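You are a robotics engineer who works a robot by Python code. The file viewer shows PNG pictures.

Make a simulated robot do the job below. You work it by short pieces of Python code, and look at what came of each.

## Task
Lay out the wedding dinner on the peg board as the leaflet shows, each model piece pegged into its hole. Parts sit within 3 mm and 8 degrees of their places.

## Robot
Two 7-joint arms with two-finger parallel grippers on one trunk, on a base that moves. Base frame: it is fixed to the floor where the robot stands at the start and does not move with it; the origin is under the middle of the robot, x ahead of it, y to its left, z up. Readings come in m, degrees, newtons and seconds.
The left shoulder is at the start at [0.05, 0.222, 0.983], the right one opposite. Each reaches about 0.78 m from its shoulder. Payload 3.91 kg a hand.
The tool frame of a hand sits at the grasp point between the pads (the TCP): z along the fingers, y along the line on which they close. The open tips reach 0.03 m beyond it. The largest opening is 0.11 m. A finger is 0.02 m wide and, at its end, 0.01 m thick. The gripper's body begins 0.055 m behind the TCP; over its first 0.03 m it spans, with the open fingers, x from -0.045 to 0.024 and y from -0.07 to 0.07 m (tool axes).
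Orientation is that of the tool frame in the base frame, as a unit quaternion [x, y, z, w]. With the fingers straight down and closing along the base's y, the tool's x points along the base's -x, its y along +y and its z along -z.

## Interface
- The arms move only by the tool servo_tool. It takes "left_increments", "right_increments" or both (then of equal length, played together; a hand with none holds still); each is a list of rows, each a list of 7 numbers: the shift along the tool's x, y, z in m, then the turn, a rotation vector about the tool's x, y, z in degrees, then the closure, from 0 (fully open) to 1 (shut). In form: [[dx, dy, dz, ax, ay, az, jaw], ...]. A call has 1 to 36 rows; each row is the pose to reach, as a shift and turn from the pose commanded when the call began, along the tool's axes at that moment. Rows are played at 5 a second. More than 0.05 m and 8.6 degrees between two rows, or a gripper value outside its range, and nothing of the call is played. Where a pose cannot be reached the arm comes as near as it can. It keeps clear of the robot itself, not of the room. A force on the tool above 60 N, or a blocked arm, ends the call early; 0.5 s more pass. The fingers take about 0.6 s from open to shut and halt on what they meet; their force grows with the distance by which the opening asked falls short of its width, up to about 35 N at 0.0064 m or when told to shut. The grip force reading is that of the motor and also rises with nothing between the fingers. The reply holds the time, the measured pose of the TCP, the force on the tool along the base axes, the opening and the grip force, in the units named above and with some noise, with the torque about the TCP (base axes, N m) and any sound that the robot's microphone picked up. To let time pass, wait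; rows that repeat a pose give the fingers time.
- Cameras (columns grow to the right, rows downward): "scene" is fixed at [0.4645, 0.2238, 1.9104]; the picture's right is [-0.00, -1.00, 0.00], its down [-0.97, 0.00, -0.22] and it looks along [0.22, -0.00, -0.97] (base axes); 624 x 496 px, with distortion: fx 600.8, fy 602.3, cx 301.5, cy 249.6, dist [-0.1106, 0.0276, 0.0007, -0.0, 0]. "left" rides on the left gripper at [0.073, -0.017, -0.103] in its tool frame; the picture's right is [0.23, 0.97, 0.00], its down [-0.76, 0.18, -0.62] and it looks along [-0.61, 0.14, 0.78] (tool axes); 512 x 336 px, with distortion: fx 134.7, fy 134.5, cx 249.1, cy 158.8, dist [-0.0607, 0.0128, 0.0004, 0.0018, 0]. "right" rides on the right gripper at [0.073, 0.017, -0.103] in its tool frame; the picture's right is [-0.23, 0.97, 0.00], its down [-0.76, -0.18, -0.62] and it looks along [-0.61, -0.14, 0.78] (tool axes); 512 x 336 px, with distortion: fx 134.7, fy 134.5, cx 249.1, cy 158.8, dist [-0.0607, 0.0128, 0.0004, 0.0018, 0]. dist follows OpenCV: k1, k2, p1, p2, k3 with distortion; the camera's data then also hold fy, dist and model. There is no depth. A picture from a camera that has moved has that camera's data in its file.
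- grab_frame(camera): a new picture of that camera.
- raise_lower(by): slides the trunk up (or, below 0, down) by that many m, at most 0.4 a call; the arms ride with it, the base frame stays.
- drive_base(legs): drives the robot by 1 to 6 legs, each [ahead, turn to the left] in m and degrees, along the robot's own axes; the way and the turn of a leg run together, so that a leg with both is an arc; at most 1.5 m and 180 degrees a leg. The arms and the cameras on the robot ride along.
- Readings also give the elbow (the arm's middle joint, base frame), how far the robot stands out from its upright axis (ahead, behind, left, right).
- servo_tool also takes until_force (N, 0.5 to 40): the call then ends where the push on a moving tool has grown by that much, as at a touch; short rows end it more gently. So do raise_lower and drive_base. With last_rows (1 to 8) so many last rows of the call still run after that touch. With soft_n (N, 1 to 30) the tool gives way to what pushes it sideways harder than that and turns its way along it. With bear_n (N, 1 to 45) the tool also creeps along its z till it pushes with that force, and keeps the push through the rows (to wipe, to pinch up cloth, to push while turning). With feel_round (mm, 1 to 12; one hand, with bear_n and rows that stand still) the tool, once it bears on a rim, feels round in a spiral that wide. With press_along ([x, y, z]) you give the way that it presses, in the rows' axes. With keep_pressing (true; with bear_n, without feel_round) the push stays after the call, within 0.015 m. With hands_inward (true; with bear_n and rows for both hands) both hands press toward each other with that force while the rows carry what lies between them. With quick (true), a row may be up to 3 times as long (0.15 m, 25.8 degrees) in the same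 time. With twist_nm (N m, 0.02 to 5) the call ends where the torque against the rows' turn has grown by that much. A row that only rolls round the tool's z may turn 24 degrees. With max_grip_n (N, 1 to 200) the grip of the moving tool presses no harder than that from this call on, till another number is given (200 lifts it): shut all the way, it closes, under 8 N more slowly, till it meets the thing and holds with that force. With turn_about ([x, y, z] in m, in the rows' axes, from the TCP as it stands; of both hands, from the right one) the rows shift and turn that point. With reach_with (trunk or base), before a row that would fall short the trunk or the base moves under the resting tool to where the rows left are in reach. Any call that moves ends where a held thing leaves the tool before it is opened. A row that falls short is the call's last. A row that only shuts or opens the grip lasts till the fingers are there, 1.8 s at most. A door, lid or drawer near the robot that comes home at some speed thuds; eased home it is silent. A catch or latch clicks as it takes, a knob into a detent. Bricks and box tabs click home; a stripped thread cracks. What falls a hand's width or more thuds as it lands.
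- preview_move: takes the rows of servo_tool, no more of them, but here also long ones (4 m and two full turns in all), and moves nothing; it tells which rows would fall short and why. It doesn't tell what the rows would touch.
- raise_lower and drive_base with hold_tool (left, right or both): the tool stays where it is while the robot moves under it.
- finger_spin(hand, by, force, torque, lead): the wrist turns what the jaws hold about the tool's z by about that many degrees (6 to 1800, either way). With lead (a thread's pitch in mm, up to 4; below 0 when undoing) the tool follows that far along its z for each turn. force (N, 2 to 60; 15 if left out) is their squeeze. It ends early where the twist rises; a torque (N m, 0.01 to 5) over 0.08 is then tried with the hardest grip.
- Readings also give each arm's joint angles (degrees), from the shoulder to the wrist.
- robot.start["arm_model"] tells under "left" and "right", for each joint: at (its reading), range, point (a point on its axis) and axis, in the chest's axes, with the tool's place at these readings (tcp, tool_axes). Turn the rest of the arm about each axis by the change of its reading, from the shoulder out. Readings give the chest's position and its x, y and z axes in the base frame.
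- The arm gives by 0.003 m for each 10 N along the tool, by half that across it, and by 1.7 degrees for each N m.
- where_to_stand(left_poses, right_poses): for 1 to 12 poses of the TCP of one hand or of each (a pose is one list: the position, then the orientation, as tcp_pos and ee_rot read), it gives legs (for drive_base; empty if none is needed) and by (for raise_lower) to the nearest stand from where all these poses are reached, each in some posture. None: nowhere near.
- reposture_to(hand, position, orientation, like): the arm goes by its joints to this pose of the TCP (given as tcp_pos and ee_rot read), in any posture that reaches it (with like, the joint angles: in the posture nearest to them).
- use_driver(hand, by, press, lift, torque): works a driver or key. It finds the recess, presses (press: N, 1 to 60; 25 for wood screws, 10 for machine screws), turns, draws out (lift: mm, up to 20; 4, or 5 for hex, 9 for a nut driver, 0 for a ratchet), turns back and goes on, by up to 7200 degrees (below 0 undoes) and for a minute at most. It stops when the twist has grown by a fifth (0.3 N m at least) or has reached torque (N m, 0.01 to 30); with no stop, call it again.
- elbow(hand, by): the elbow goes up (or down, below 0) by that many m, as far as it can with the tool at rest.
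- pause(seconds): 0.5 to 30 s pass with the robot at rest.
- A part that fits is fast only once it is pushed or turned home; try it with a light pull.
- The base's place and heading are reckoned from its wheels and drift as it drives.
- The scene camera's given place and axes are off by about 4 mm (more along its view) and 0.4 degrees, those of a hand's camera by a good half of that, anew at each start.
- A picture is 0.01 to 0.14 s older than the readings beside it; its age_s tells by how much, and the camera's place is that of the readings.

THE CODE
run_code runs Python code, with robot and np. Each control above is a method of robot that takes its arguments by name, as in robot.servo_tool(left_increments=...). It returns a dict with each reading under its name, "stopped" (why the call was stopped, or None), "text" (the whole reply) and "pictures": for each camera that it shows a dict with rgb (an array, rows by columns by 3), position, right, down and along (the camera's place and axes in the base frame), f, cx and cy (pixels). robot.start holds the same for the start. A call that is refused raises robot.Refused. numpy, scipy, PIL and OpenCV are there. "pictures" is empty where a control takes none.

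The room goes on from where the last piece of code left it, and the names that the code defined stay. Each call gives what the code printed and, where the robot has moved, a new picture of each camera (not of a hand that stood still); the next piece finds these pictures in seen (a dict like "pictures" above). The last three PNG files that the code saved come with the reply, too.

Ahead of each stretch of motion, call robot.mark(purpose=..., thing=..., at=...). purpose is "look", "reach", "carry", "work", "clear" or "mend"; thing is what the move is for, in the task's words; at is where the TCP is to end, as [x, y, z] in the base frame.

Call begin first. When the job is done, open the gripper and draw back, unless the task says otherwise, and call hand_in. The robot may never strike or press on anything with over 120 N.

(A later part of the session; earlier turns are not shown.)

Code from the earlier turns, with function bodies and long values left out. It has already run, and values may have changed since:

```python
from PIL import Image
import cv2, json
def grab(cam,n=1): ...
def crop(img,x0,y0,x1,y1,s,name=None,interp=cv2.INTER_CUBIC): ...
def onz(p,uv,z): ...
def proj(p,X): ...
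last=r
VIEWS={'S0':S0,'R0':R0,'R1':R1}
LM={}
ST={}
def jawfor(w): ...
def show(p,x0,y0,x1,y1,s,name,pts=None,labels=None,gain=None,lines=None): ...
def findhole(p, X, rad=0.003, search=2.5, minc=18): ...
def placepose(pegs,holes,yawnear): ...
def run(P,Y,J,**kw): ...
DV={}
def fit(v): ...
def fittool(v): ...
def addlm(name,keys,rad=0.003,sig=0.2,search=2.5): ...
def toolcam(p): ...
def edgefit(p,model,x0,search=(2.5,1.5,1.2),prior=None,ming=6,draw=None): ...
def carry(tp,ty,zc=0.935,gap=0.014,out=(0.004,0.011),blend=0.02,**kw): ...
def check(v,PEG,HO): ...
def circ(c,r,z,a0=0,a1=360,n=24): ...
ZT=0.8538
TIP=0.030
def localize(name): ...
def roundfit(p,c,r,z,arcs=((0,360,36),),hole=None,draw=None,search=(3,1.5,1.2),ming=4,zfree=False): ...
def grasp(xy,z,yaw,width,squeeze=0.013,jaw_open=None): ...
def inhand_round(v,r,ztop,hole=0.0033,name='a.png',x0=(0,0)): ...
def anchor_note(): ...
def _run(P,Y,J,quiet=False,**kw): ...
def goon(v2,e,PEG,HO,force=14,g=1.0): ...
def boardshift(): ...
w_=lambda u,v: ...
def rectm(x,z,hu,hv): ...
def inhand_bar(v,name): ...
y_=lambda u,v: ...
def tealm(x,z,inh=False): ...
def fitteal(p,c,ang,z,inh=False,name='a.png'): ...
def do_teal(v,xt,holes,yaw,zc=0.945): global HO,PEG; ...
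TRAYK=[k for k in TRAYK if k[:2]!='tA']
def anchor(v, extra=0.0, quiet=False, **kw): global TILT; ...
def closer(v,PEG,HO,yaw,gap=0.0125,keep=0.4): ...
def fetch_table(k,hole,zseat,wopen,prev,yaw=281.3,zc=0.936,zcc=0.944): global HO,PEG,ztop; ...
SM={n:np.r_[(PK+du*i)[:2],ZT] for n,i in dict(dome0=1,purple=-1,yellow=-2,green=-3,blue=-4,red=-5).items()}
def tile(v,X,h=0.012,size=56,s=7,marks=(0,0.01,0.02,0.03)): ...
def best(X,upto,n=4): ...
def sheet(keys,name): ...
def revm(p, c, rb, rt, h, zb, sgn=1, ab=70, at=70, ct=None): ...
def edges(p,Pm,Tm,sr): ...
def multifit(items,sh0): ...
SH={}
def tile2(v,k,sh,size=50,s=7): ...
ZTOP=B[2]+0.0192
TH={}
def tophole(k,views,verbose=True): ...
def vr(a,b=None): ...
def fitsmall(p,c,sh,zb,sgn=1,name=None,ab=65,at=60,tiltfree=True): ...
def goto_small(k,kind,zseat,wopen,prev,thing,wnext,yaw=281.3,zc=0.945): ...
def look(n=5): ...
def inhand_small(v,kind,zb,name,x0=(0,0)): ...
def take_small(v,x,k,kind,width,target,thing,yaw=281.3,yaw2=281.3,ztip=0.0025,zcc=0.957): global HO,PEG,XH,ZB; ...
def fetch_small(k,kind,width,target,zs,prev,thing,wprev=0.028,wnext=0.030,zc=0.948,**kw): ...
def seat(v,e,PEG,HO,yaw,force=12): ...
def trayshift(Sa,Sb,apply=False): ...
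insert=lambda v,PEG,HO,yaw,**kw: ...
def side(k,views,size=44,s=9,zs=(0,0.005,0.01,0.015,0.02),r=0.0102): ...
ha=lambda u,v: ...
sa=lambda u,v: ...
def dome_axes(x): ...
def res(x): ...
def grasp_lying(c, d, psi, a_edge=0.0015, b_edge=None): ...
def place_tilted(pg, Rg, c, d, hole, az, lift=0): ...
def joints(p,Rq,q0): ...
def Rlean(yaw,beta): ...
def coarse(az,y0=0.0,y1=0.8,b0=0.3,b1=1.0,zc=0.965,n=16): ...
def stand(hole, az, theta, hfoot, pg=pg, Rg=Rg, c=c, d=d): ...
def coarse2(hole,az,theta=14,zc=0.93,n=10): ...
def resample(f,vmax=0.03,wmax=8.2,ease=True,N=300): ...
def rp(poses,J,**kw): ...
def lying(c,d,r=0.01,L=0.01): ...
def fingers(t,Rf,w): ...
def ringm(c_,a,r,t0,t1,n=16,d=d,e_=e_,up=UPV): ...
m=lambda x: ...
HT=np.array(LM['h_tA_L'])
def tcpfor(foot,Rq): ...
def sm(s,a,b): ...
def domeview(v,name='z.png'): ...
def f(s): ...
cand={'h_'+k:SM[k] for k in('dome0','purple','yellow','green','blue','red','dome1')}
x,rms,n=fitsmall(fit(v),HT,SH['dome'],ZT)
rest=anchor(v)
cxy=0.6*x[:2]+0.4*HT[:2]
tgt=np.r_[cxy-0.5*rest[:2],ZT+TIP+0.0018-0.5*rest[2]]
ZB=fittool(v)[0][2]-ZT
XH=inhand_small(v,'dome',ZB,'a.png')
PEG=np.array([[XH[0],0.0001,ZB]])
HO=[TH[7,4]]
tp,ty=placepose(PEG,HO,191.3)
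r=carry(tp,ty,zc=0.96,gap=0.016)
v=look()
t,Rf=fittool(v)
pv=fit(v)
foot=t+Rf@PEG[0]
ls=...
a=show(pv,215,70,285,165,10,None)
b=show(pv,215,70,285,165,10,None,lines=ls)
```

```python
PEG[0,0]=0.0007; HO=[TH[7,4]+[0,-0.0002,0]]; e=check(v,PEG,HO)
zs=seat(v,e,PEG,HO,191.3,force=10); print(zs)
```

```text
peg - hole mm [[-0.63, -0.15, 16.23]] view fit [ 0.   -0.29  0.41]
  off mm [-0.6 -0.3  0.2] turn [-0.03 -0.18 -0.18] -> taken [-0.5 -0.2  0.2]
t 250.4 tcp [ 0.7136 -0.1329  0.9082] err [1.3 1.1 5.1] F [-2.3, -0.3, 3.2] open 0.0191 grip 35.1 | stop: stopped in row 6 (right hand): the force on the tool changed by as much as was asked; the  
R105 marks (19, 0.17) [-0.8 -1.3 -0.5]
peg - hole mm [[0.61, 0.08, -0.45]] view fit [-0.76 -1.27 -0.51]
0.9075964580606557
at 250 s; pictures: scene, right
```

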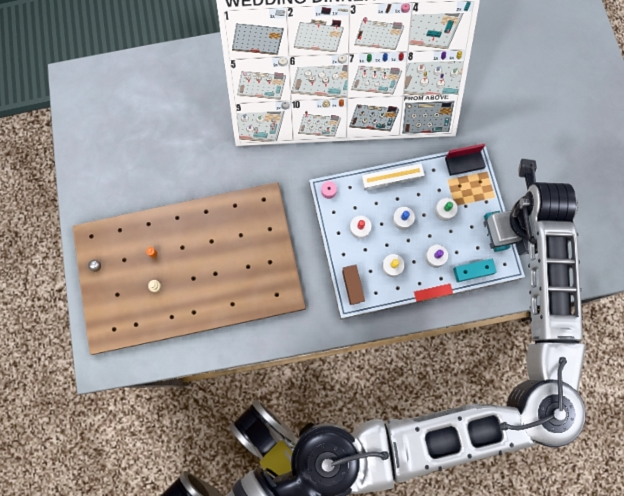

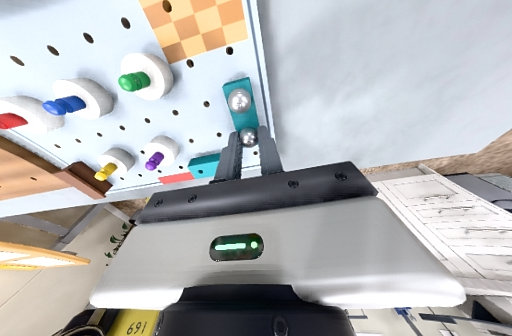

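```python
if 'h_tA_L' not in TRAYK: TRAYK.append('h_tA_L')
v,x=goto_small('dome2','dome',zs,0.032,'silver dome','last silver dome',0.036,zc=0.952)
print(last['right_joint angles'])
```

```text
t 255.5 tcp [0.6854 0.5977 0.9144] err [ 0.2 -0.5 -1.6] F [-0.3, -0.4, 0.0] open 0.0355 grip 0.0 | stop:  
R106 marks (4, 0.16) [0.3 0.6 0.2]
dome2 off mm [-0.1  0.1] top [0.6 2. ] 0.48 28
[86.3, 23.9, -80.0, 66.1, -96.4, 96.6, -15.7]
at 255 s; pictures: scene, right, c.png
```

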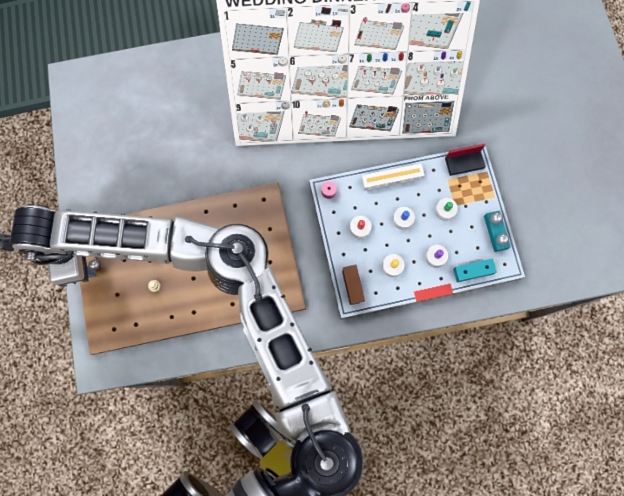

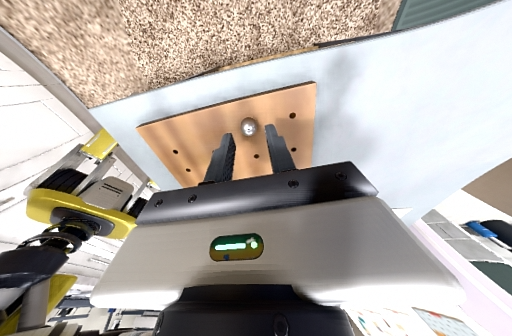

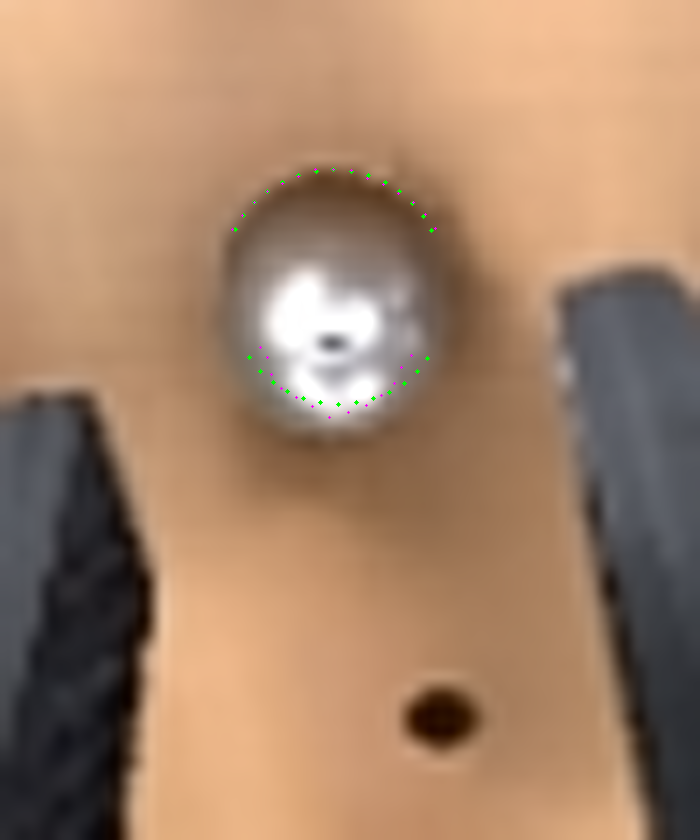

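```python
Sn=grab('scene',12)
crop(Sn['rgb'],230,88,350,148,12,'a.png',interp=cv2.INTER_LANCZOS4)
crop(Sn['rgb'],345,88,465,148,12,'b.png',interp=cv2.INTER_LANCZOS4)
crop(VIEWS['R97']['rgb'],395,0,512,230,6,'r.png',interp=cv2.INTER_LANCZOS4)
```

```text
at 255 s; pictures: a.png, b.png, r.png
```

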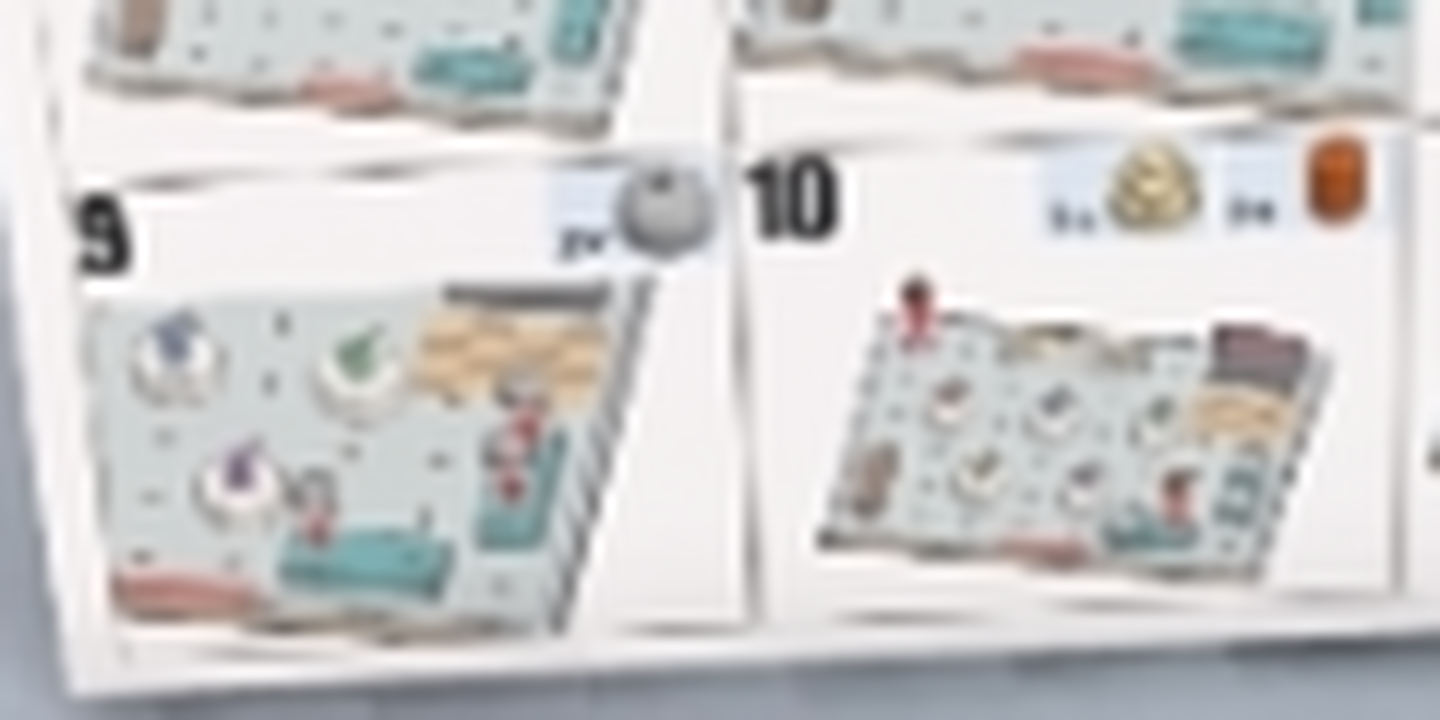

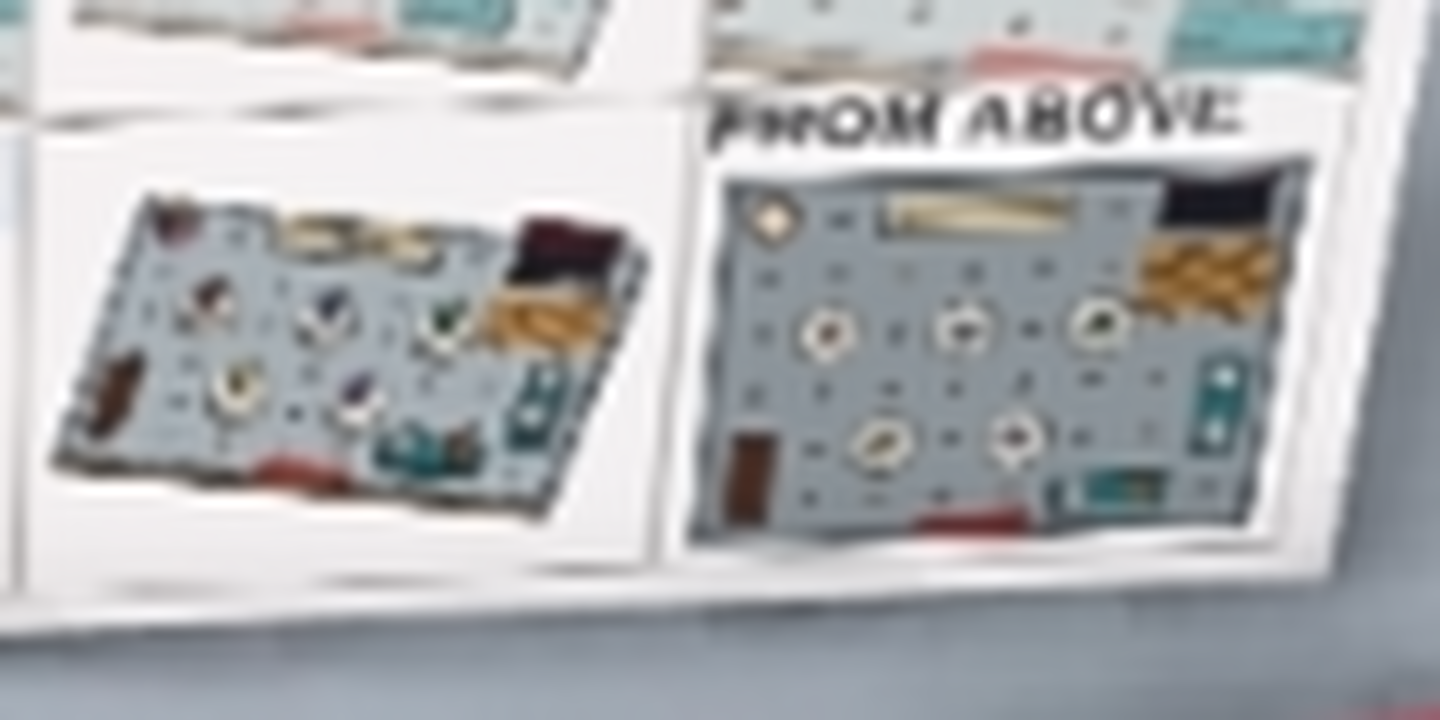

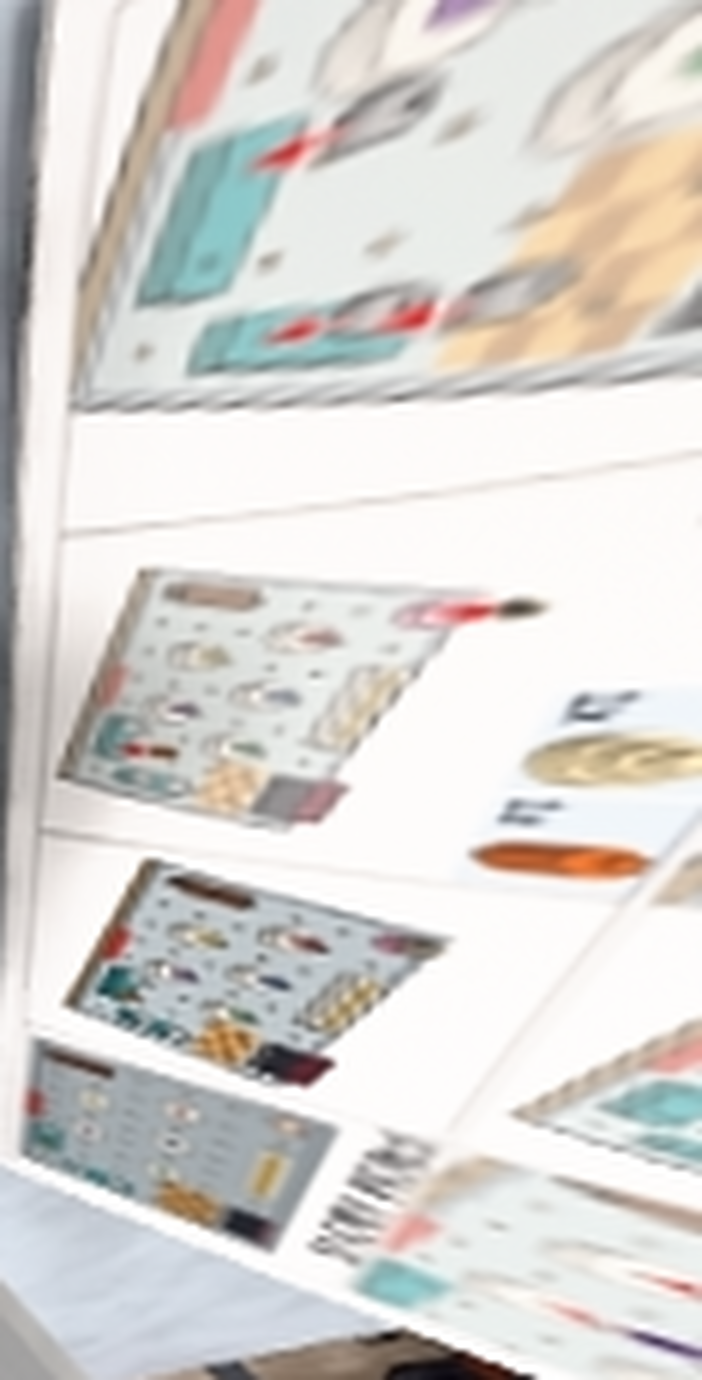

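```python
assert np.linalg.norm(x[:2]-SM['dome2'][:2])<0.0025
v,e=take_small(v,x,'dome2','dome',0.020,TH[5,5],'last silver dome',ztip=0.002,zcc=0.96)
t,Rf=fittool(v); pv=fit(v); foot=t+Rf@PEG[0]
ls=[circ(foot,0.0102,foot[2]+a,0,359.9)[0] for a in(0,0.01)]+[circ(HO[0],0.0035,ZTOP,0,359.9)[0],circ(TH[6,5],0.0035,ZTOP,0,359.9)[0]]
a=show(pv,215,100,285,175,10,None); b=show(pv,215,100,285,175,10,None,lines=ls); Image.fromarray(np.hstack([a,b])).save('z.png')
```

```text
off mm [ 0.6  0.2 -1.4] turn [-0.2   0.04  0.17] -> taken [ 0.4  0.1 -1.2]
t 257.2 tcp [0.6837 0.5996 0.888 ] err [-1.5  1.3  2.2] F [-0.4, -0.1, 0.2] open 0.018 grip 35.1 | stop:  
R107 marks (2, 0.09) [ 0.4 -1.1 -0.1]
in hand mm [-0.63 -0.3   0.68  2.59] 0.41 28
zb 0.0343
  off mm [-0.9  0.1  2.2] turn [0.12 0.04 0.07] -> taken [-0.4  0.   1. ]
t 261.8 tcp [ 0.6609 -0.0635  0.929 ] err [ 2.9 -0.8  1.9] F [1.2, -0.3, 0.4] open 0.017 grip 35.0 | stop:  
R108 marks (15, 0.25) [-0.4  0.4  0.4]
in hand mm [ 1.49  0.92  1.96 -1.32] 0.29 27
SHIFT?
peg - hole mm [[2.13, -0.15, 18.13]] view fit [-0.4   0.43  0.36]
at 262 s; pictures: scene, right, a.png, b.png, z.png
```

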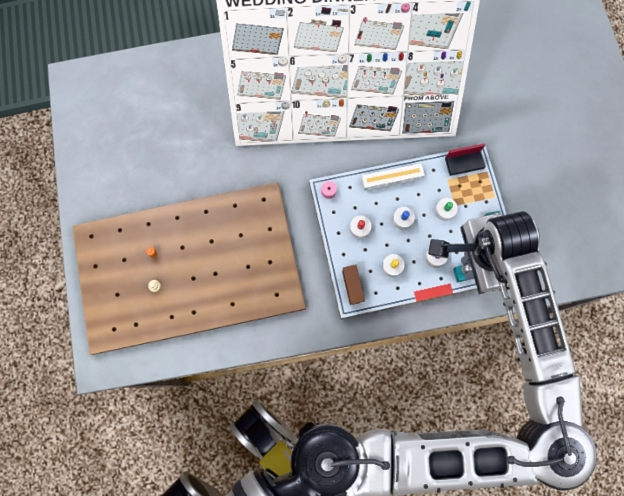

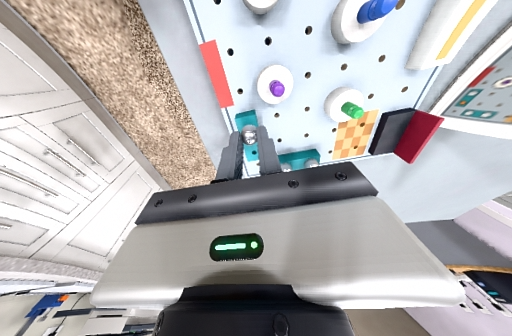

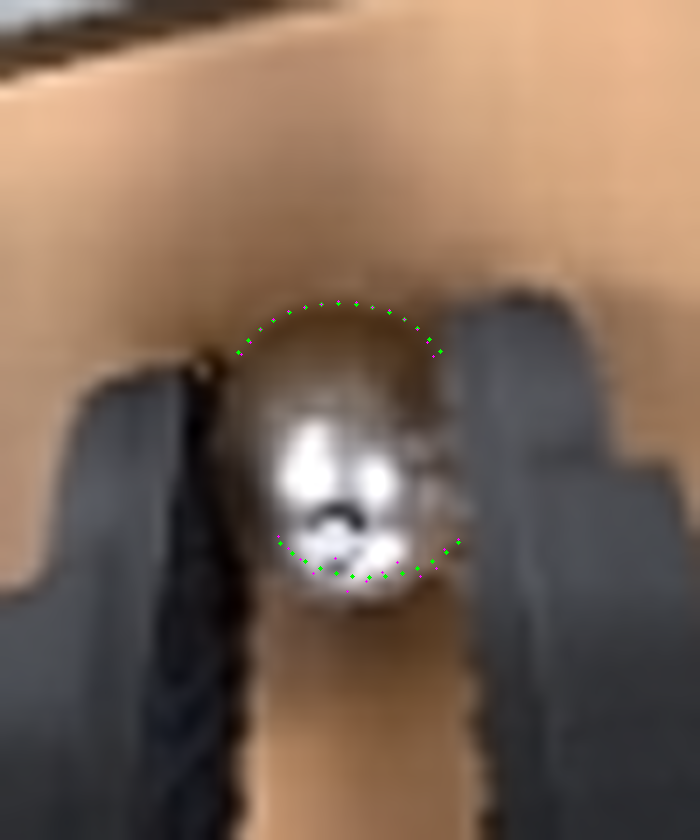

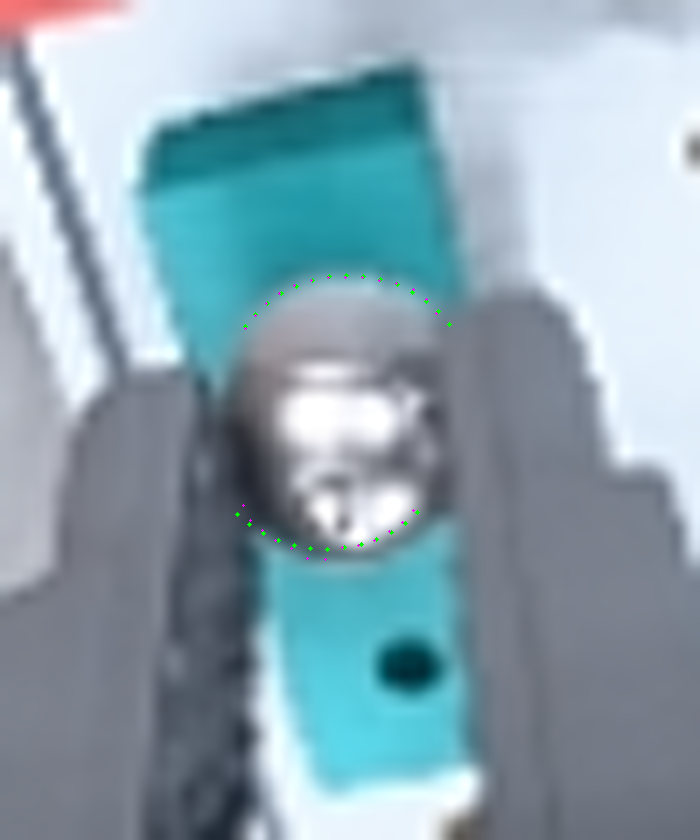

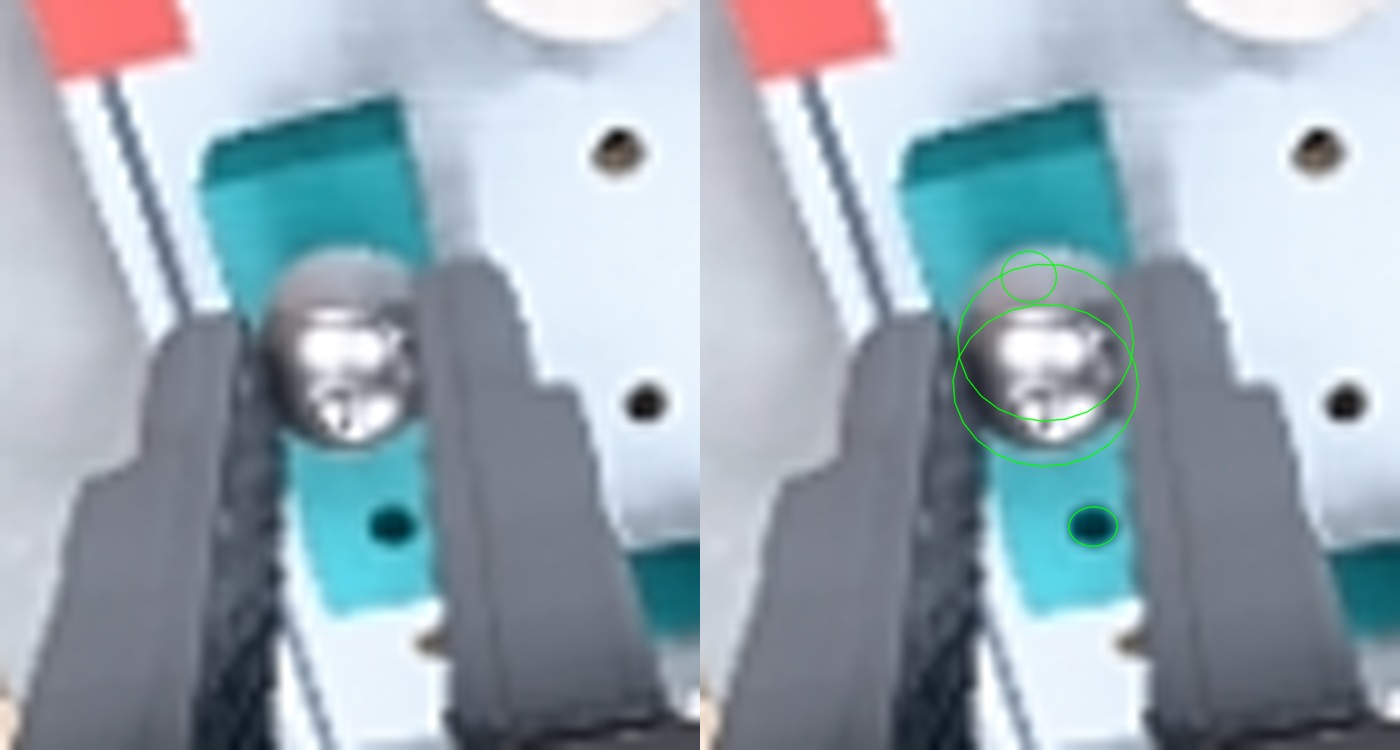

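```python
def sil(p,foot,ax,r=0.0102,hb=0.010,hc=0.006):
    # outline of a band with an elliptic cap, seen from p: foot arc and cap arc
    e1=p['position']-foot; e1=e1-ax*(e1@ax); e1/=np.linalg.norm(e1); e2=np.cross(ax,e1)
    th=np.radians(np.linspace(-50,50,15)); A=foot+r*(np.outer(np.cos(th),e1)+np.outer(np.sin(th),e2)); TA=np.outer(-np.sin(th),e1)+np.outer(np.cos(th),e2)
    M=np.c_[e1*r,e2*r,ax*hc]; o=np.linalg.solve(M,p['position']-foot-ax*hb); n=o/np.linalg.norm(o); c0=o/(o@o); rr=np.sqrt(1-1/(o@o))
    u=np.array([0,0,1.])-n*n[2]; u/=np.linalg.norm(u); w=np.cross(n,u); th=np.radians(np.linspace(-38,48,15))
    Bq=c0+rr*(np.outer(np.cos(th),u)+np.outer(np.sin(th),w)); TB=np.outer(-np.sin(th),u)+np.outer(np.cos(th),w)
    TB=TB@M.T; return np.vstack([A,foot+ax*hb+Bq@M.T]),np.vstack([TA,TB/np.linalg.norm(TB,axis=1,keepdims=True)])
axs=lambda a:np.array([np.sin(a),0,-np.cos(a)])
p=toolcam(VIEWS['R104']); m=lambda x:sil(p,np.array([x[0],x[1],0.0311]),axs(0),hb=x[2])
xr,rms,n=edgefit(p,m,[0.0008,0,0.01],search=(1.2,1.0),prior=[0.003,0.003,0.003],draw=(225,115,275,160,14,'a.png')); print('ref',(xr*1e3).round(2),rms,n)
p=toolcam(VIEWS['R108'])
for zb in (0.0343,0.036,0.0377,0.0395):
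    m=lambda x:sil(p,np.array([x[0],x[1],zb]),axs(x[2]),hb=xr[2])
    xx,rms,n=edgefit(p,m,[0.0013-(zb-0.0343)*0.6,0.0005,0.05],search=(1.5,1.0),prior=[0.003,0.003,0.3],draw=(225,115,275,160,14,'b.png') if zb==0.0377 else None); print(zb,(xx[:2]*1e3).round(2),np.degrees(xx[2]).round(1),round(rms,3),n,'peg tip x',round((xx[0]-0.008*np.sin(xx[2]))*1e3,2))
```

```text
ref [ 0.83 -0.16 10.13] 0.20028152599300253 27
0.0343 [0.63 0.88] 12.2 0.117 21 peg tip x -1.07
0.036 [0.02 0.59] 9.2 0.178 21 peg tip x -1.26
0.0377 [-0.73  0.23] 10.1 0.322 23 peg tip x -2.13
0.0395 [-1.31  0.12] 6.2 0.36 24 peg tip x -2.18
at 262 s; pictures: a.png, b.png
```

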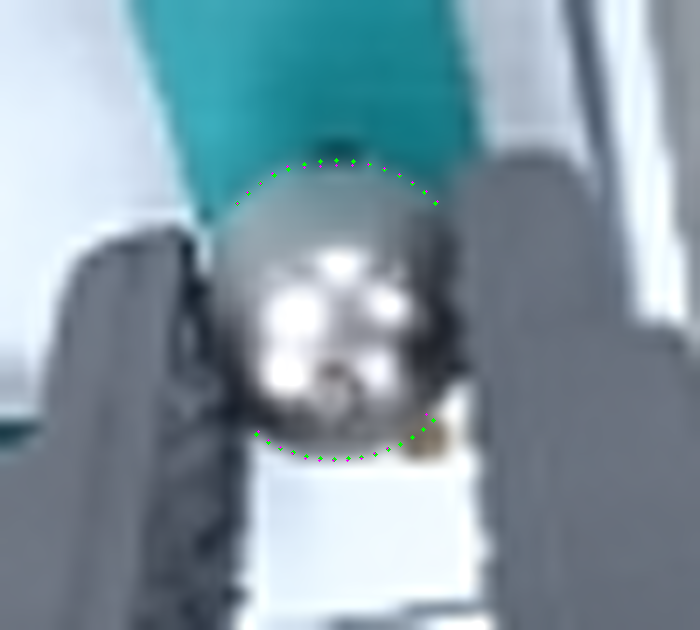

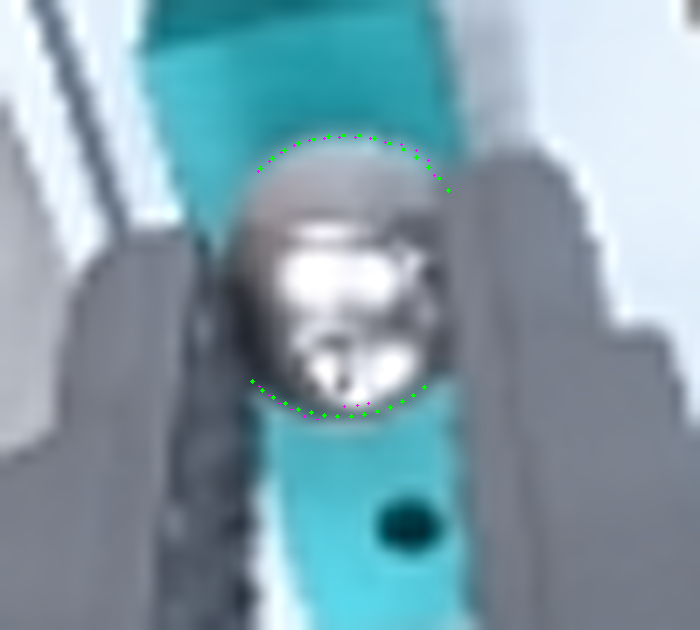

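```python
p=dict(toolcam(VIEWS['R108'])); im=np.asarray(p['rgb'],float); ch=np.clip((im[...,1]+im[...,2])/2-im[...,0],0,None)
p2=dict(p); p2['rgb']=np.repeat(ch[...,None],3,2)*2
for zb in (0.0343,0.036,0.0377,0.0395):
    m=lambda x:sil(p,np.array([x[0],x[1],zb]),axs(x[2]),hb=xr[2])
    xx,rms,n=edgefit(p2,m,[0.0013-(zb-0.0343)*0.6,0.0005,0.05],search=(1.5,1.0),prior=[0.003,0.003,0.3],draw=(225,115,275,160,14,'b.png') if zb==0.0377 else None); print(zb,(xx[:2]*1e3).round(2),np.degrees(xx[2]).round(1),round(rms,3),n,'peg tip x',round((xx[0]-0.008*np.sin(xx[2]))*1e3,2))
A=[]
for vv,zb,x_,y_,tl in(('R104',0.0311,0.00083,-0.00016,0),('R107',0.0343,-0.0008,0,0),('R108',0.0377,-0.0006,0.0002,0)):
    p=toolcam(VIEWS[vv]); ft=np.array([x_,y_,zb]); S_=sil(p,ft,axs(tl),hb=xr[2])[0]
    A.append(show(p,232,120,268,154,16,None,pts=np.vstack([S_,ft+axs(tl)*0.0175])))
Image.fromarray(np.hstack(A)).save('z.png')
```

```text
0.0343 [0.76 0.85] 9.5 0.208 30 peg tip x -0.55
0.036 [0.22 0.67] 5.6 0.205 30 peg tip x -0.57
0.0377 [-0.21  0.46] 0.6 0.221 30 peg tip x -0.29
0.0395 [-0.75  0.24] -3.4 0.255 30 peg tip x -0.27
at 262 s; pictures: b.png, z.png
```

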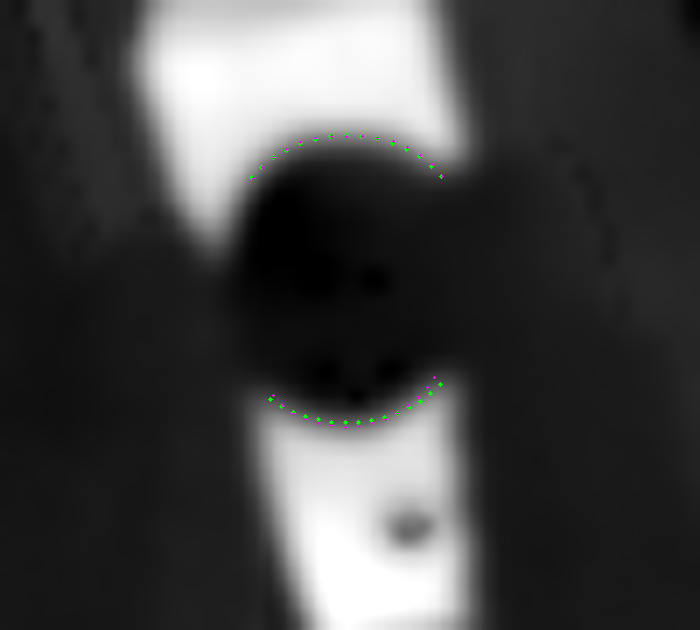

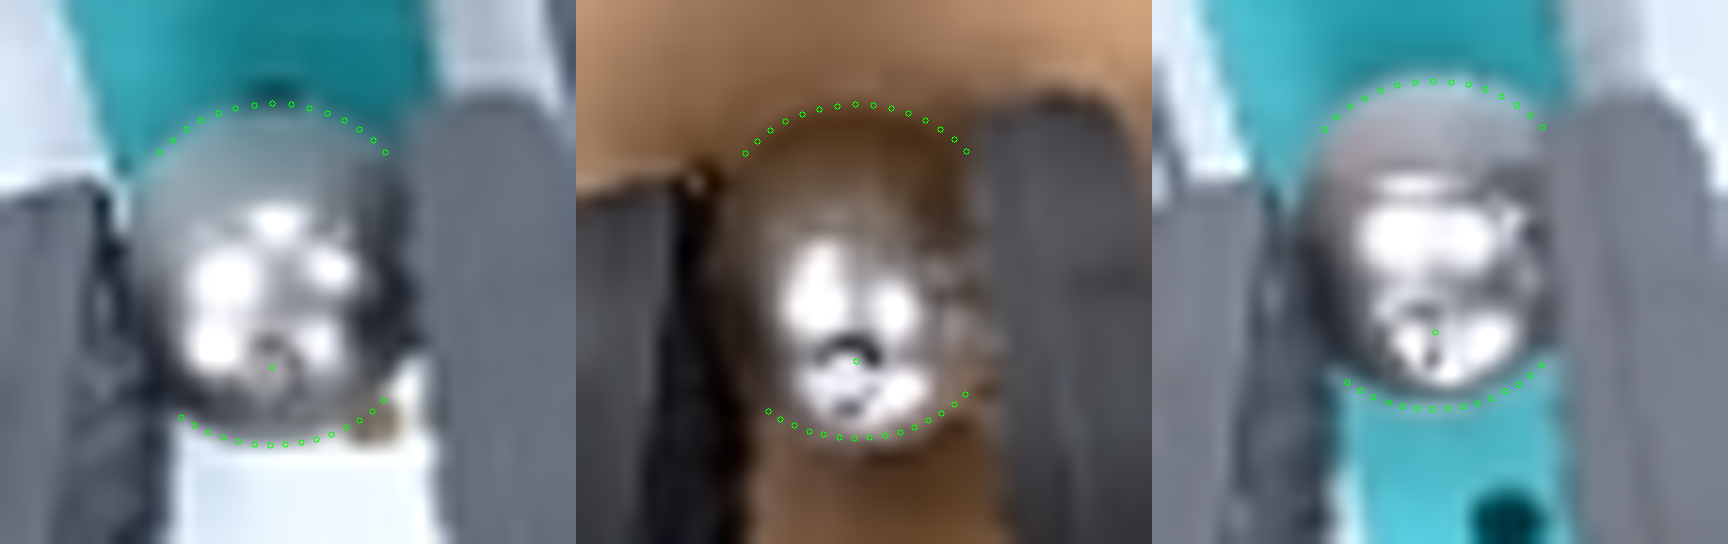

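```python
def ax2(a,b): v_=np.array([np.tan(a),np.tan(b),-1.]); return v_/np.linalg.norm(v_)
p=dict(toolcam(VIEWS['R108']))
for zb in (0.036,0.0377,0.0395):
    m=lambda x:sil(p,np.array([x[0],x[1],zb]),ax2(x[2],x[3]),hb=xr[2])
    xx,rms,n=edgefit(p2,m,[0.0013-(zb-0.0343)*0.6,0.0005,0.05,0],search=(1.5,1.0),prior=[0.003,0.003,0.3,0.3]); a_=ax2(xx[2],xx[3]); ft=np.r_[xx[:2],zb]
    print(zb,(xx[:2]*1e3).round(2),np.degrees(xx[2:]).round(1),round(rms,3),n,'peg tip',((ft-a_*0.007)*1e3).round(2),'band top',((ft+a_*0.009)*1e3).round(2))
p=toolcam(VIEWS['R104']); m=lambda x:sil(p,np.array([x[0],x[1],0.0311]),ax2(x[2],x[3]),hb=xr[2])
xx,rms,n=edgefit(p,m,[0.0008,0,0,0],search=(1.2,1.0),prior=[0.003,0.003,0.3,0.3]); print('ref',(xx[:2]*1e3).round(2),np.degrees(xx[2:]).round(1),rms)
print(fittool('R108'),ST['p'])
```

```text
0.036 [0.48 0.78] [ 2.6 -0.5] 0.204 29 peg tip [ 0.16  0.85 42.99] band top [ 0.88  0.7  27.01]
0.0377 [-0.2   0.73] [ 0.3 -2.8] 0.201 30 peg tip [-0.23  1.08 44.69] band top [-0.15  0.3  28.71]
0.0395 [-0.72  0.55] [-3.8 -2.9] 0.228 30 peg tip [-0.25  0.9  46.48] band top [-1.32  0.1  30.53]
ref [1.38 0.03] [-6.7 -1.3] 0.14606373224960834
(array([ 0.66024457, -0.06289369,  0.92930313]), array([[-0.19747978,  0.98029921, -0.00389787],
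       [ 0.9803024 ,  0.19748943,  0.00226486],
       [ 0.00299003, -0.00337383, -0.99998984]])) [ 0.65798481 -0.06266679  0.92716977]
at 262 s; pictures: none, as the robot has not moved
```

```python
PEG=np.array([[-0.0003,0.0007,0.0377]]); e=check(v,PEG,HO)
rest=anchor(v); tp,ty=placepose(PEG,HO,281.3); tp=tp-rest*[0.5,0.5,0.5]; print('step mm',((tp-ST['p'])*1e3).round(1))
Z=[0.0135,0.0115,0.008,0.004,0.0,-0.004,-0.007]
run([tp+[0,0,z] for z in Z],[ty]*len(Z),[ST['jaw']]*len(Z),until_force=8)
v=look(); e=check(v,PEG,HO)
if last['stopped']: ST['p'][2]=fittool(v)[0][2]-max(0,last['right_force'][2])*0.0003
pv=fit(v); S_=sil(pv,HO[0],np.array([0,0,1.]),hb=xr[2])[0]
a=show(pv,215,105,285,165,12,None); b=show(pv,215,105,285,165,12,None,pts=S_); Image.fromarray(np.hstack([a,b])).save('z.png')
```

```text
peg - hole mm [[2.64, 0.31, 14.7]] view fit [-0.4   0.43  0.36]
  off mm [ 2.3 -0.2  2.1] turn [0.13 0.22 0.09] -> taken [ 1.5 -0.1  1.4]
step mm [ -2.4  -0.3 -14.3]
t 263.6 tcp [ 0.6576 -0.0634  0.9158] err [ 0.5 -0.3  8.6] F [0.2, -0.1, -0.3] open 0.0177 grip 35.2 | stop: stopped in row 7 (right hand): the force on the tool changed by as much as was asked; the  
R109 marks (15, 0.11) [-1.1  0.7 -0.3]
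peg - hole mm [[-1.42, 0.5, 0.87]] view fit [-1.11  0.66 -0.34]
at 264 s; pictures: scene, right, z.png
```

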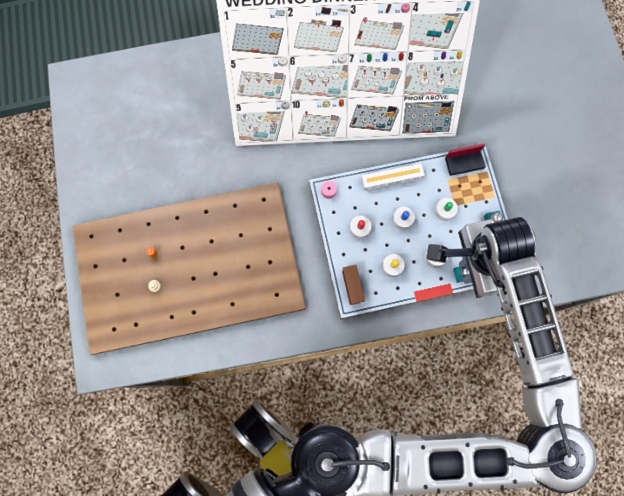

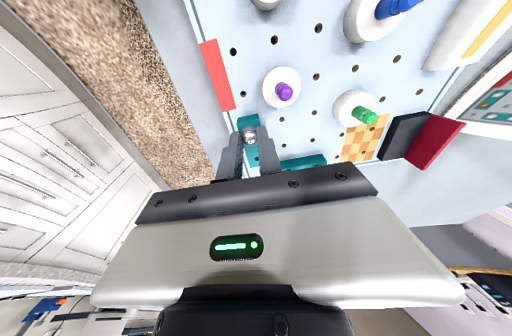

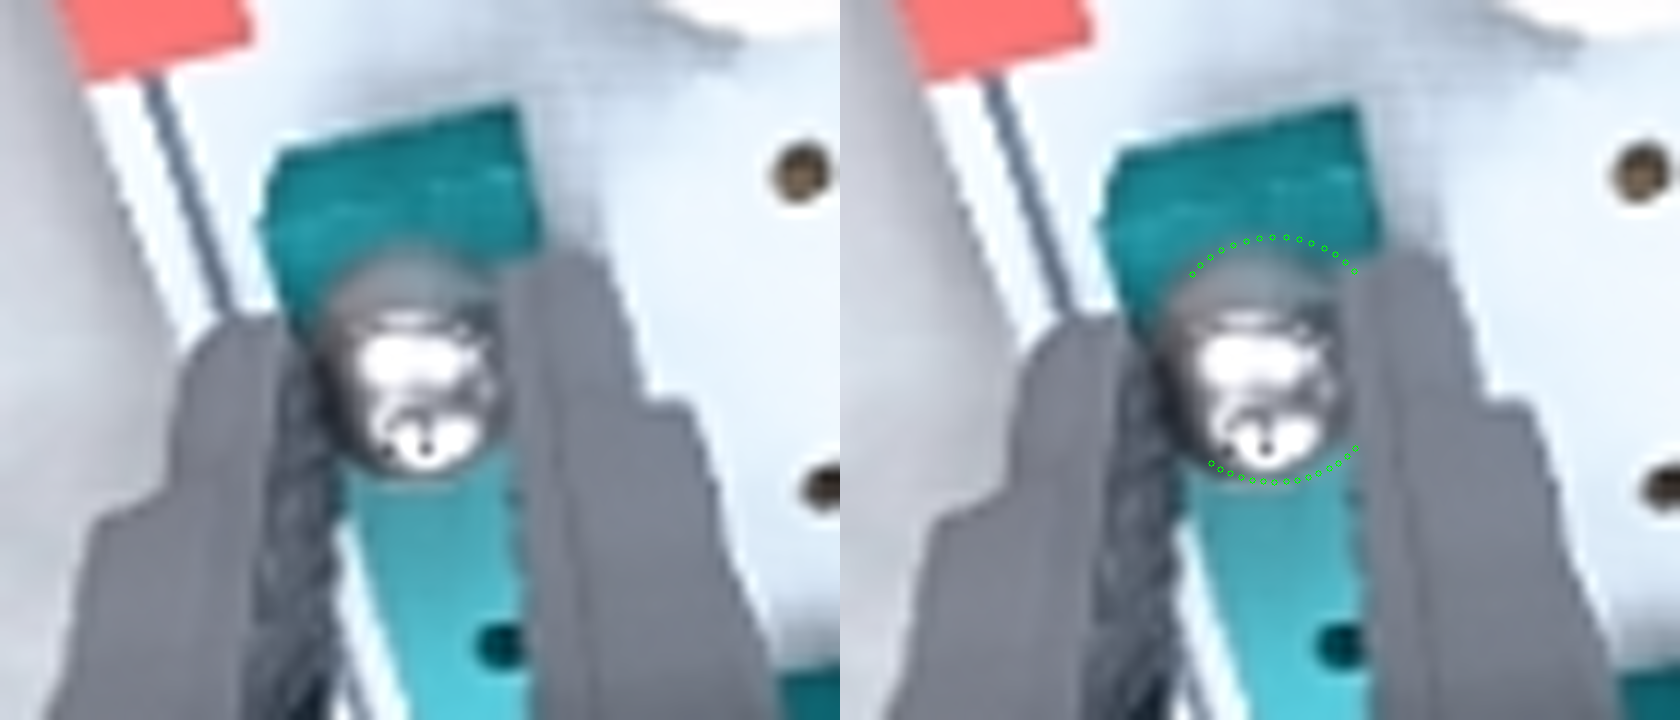

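```python
vlast=v
def cakem(p,x):
    c_=x[:2]; a=np.degrees(np.arctan2(*(p['position'][:2]-c_)[::-1]))
    return [circ(c_,x[2],ZT,a-90,a+90)[0],circ(c_,x[2],ZT+x[3],0,359.9)[0],circ(c_,x[4],ZT+x[5],0,359.9)[0],circ(c_,x[6],ZT+x[7],0,359.9)[0]]
p=fit('R103'); uv=proj(p,SM['cake'])[0]
xc,rms,n=edgefit(p,lambda x:circ(x,x[2],ZT+0.006),[0.6455,0.4863,0.011],search=(2.5,1.5,1.2)); print(xc,rms,n)
x0=np.r_[xc[:2],xc[2],0.008,0.008,0.015,0.005,0.022]
A=[];Bq=[]
for vv in('R97','R99','R100','R101'):
    p=fit(vv); uv=proj(p,np.r_[xc[:2],ZT+0.01])[0].astype(int)
    A.append(show(p,uv[0]-17,uv[1]-17,uv[0]+17,uv[1]+17,13,None,gain=2.0)); Bq.append(show(p,uv[0]-17,uv[1]-17,uv[0]+17,uv[1]+17,13,None,lines=cakem(p,x0)))
Image.fromarray(np.vstack([np.hstack(A),np.hstack(Bq)])).save('z.png')
```

```text
[0.64658024 0.48612733 0.01078288] 0.11515092922465082 24
at 264 s; pictures: z.png
```

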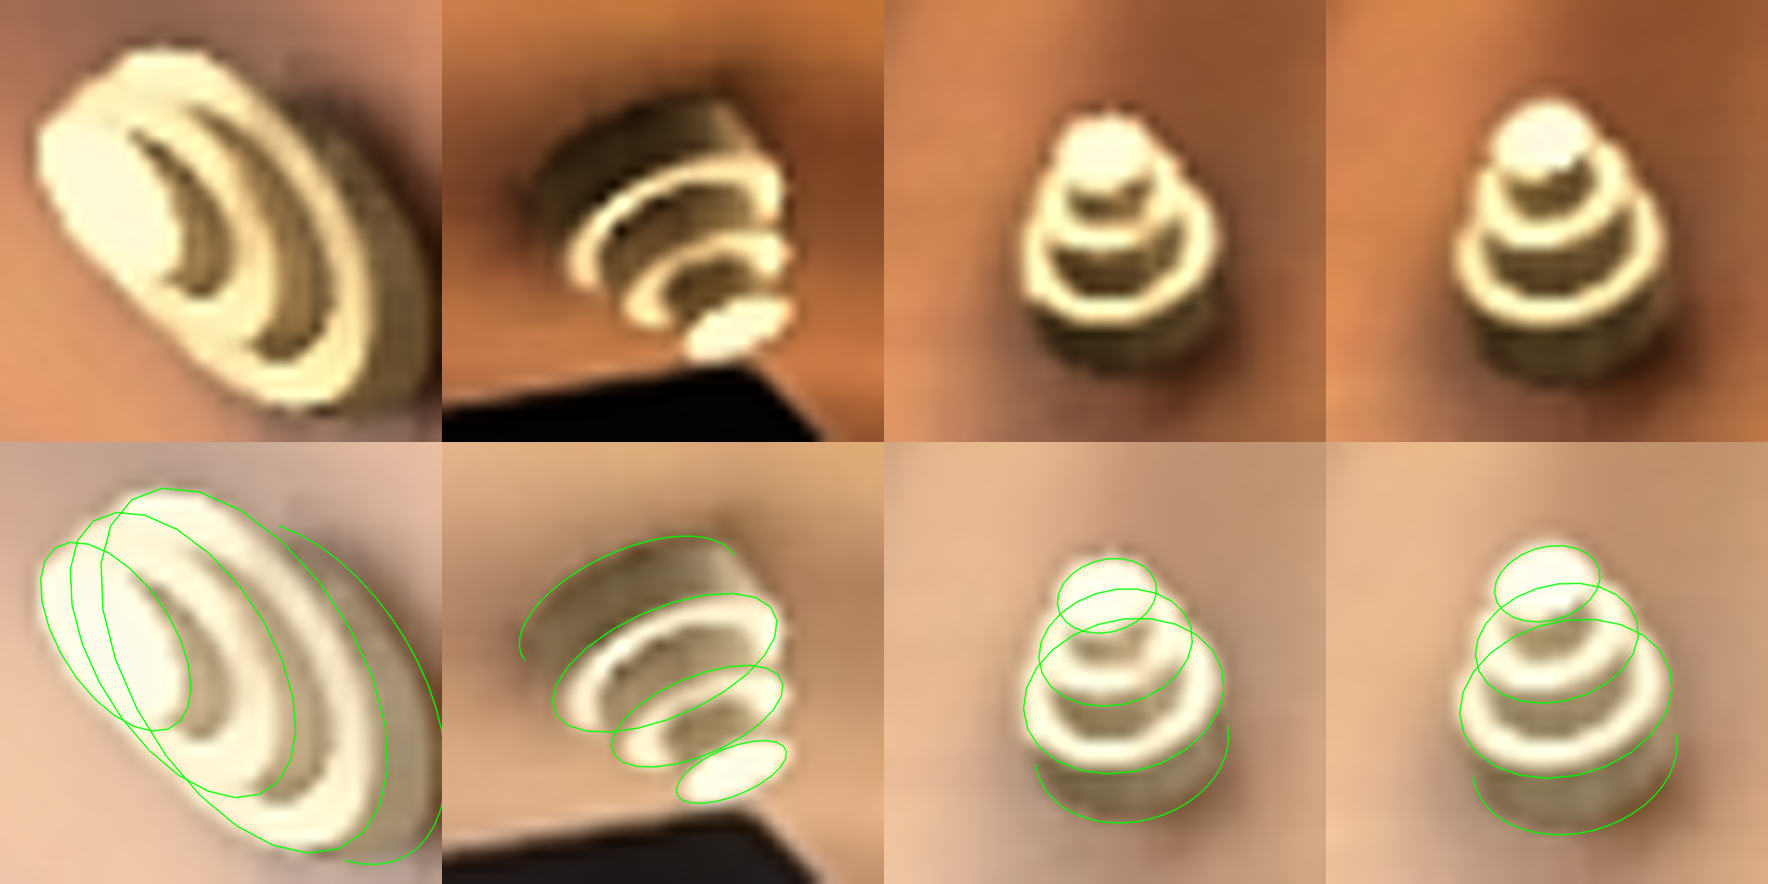

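```python
SM['cake']=np.r_[xc[:2],ZT]; SH['cake']=np.array([0.0106,0.005,0.0225])
zs=float(fittool(vlast)[0][2])-0.001
v,x=goto_small('cake','cake',zs,0.032,'last silver dome','wedding cake',0.036,zc=0.952)
Sn=grab('scene',6); crop(Sn['rgb'],420,195,540,300,9,'s.png')
```

```text
t 267.8 tcp [0.6452 0.4863 0.9162] err [-1.4  0.1  0.2] F [0.5, 0.9, -0.2] open 0.0361 grip 0.0 | stop:  
R110 marks (7, 0.23) [-0.7 -0.  -0.6]
cake off mm [-1.1 -3.5] top [0.2 3.5] 0.14 28
at 268 s; pictures: scene, right, c.png, s.png
```

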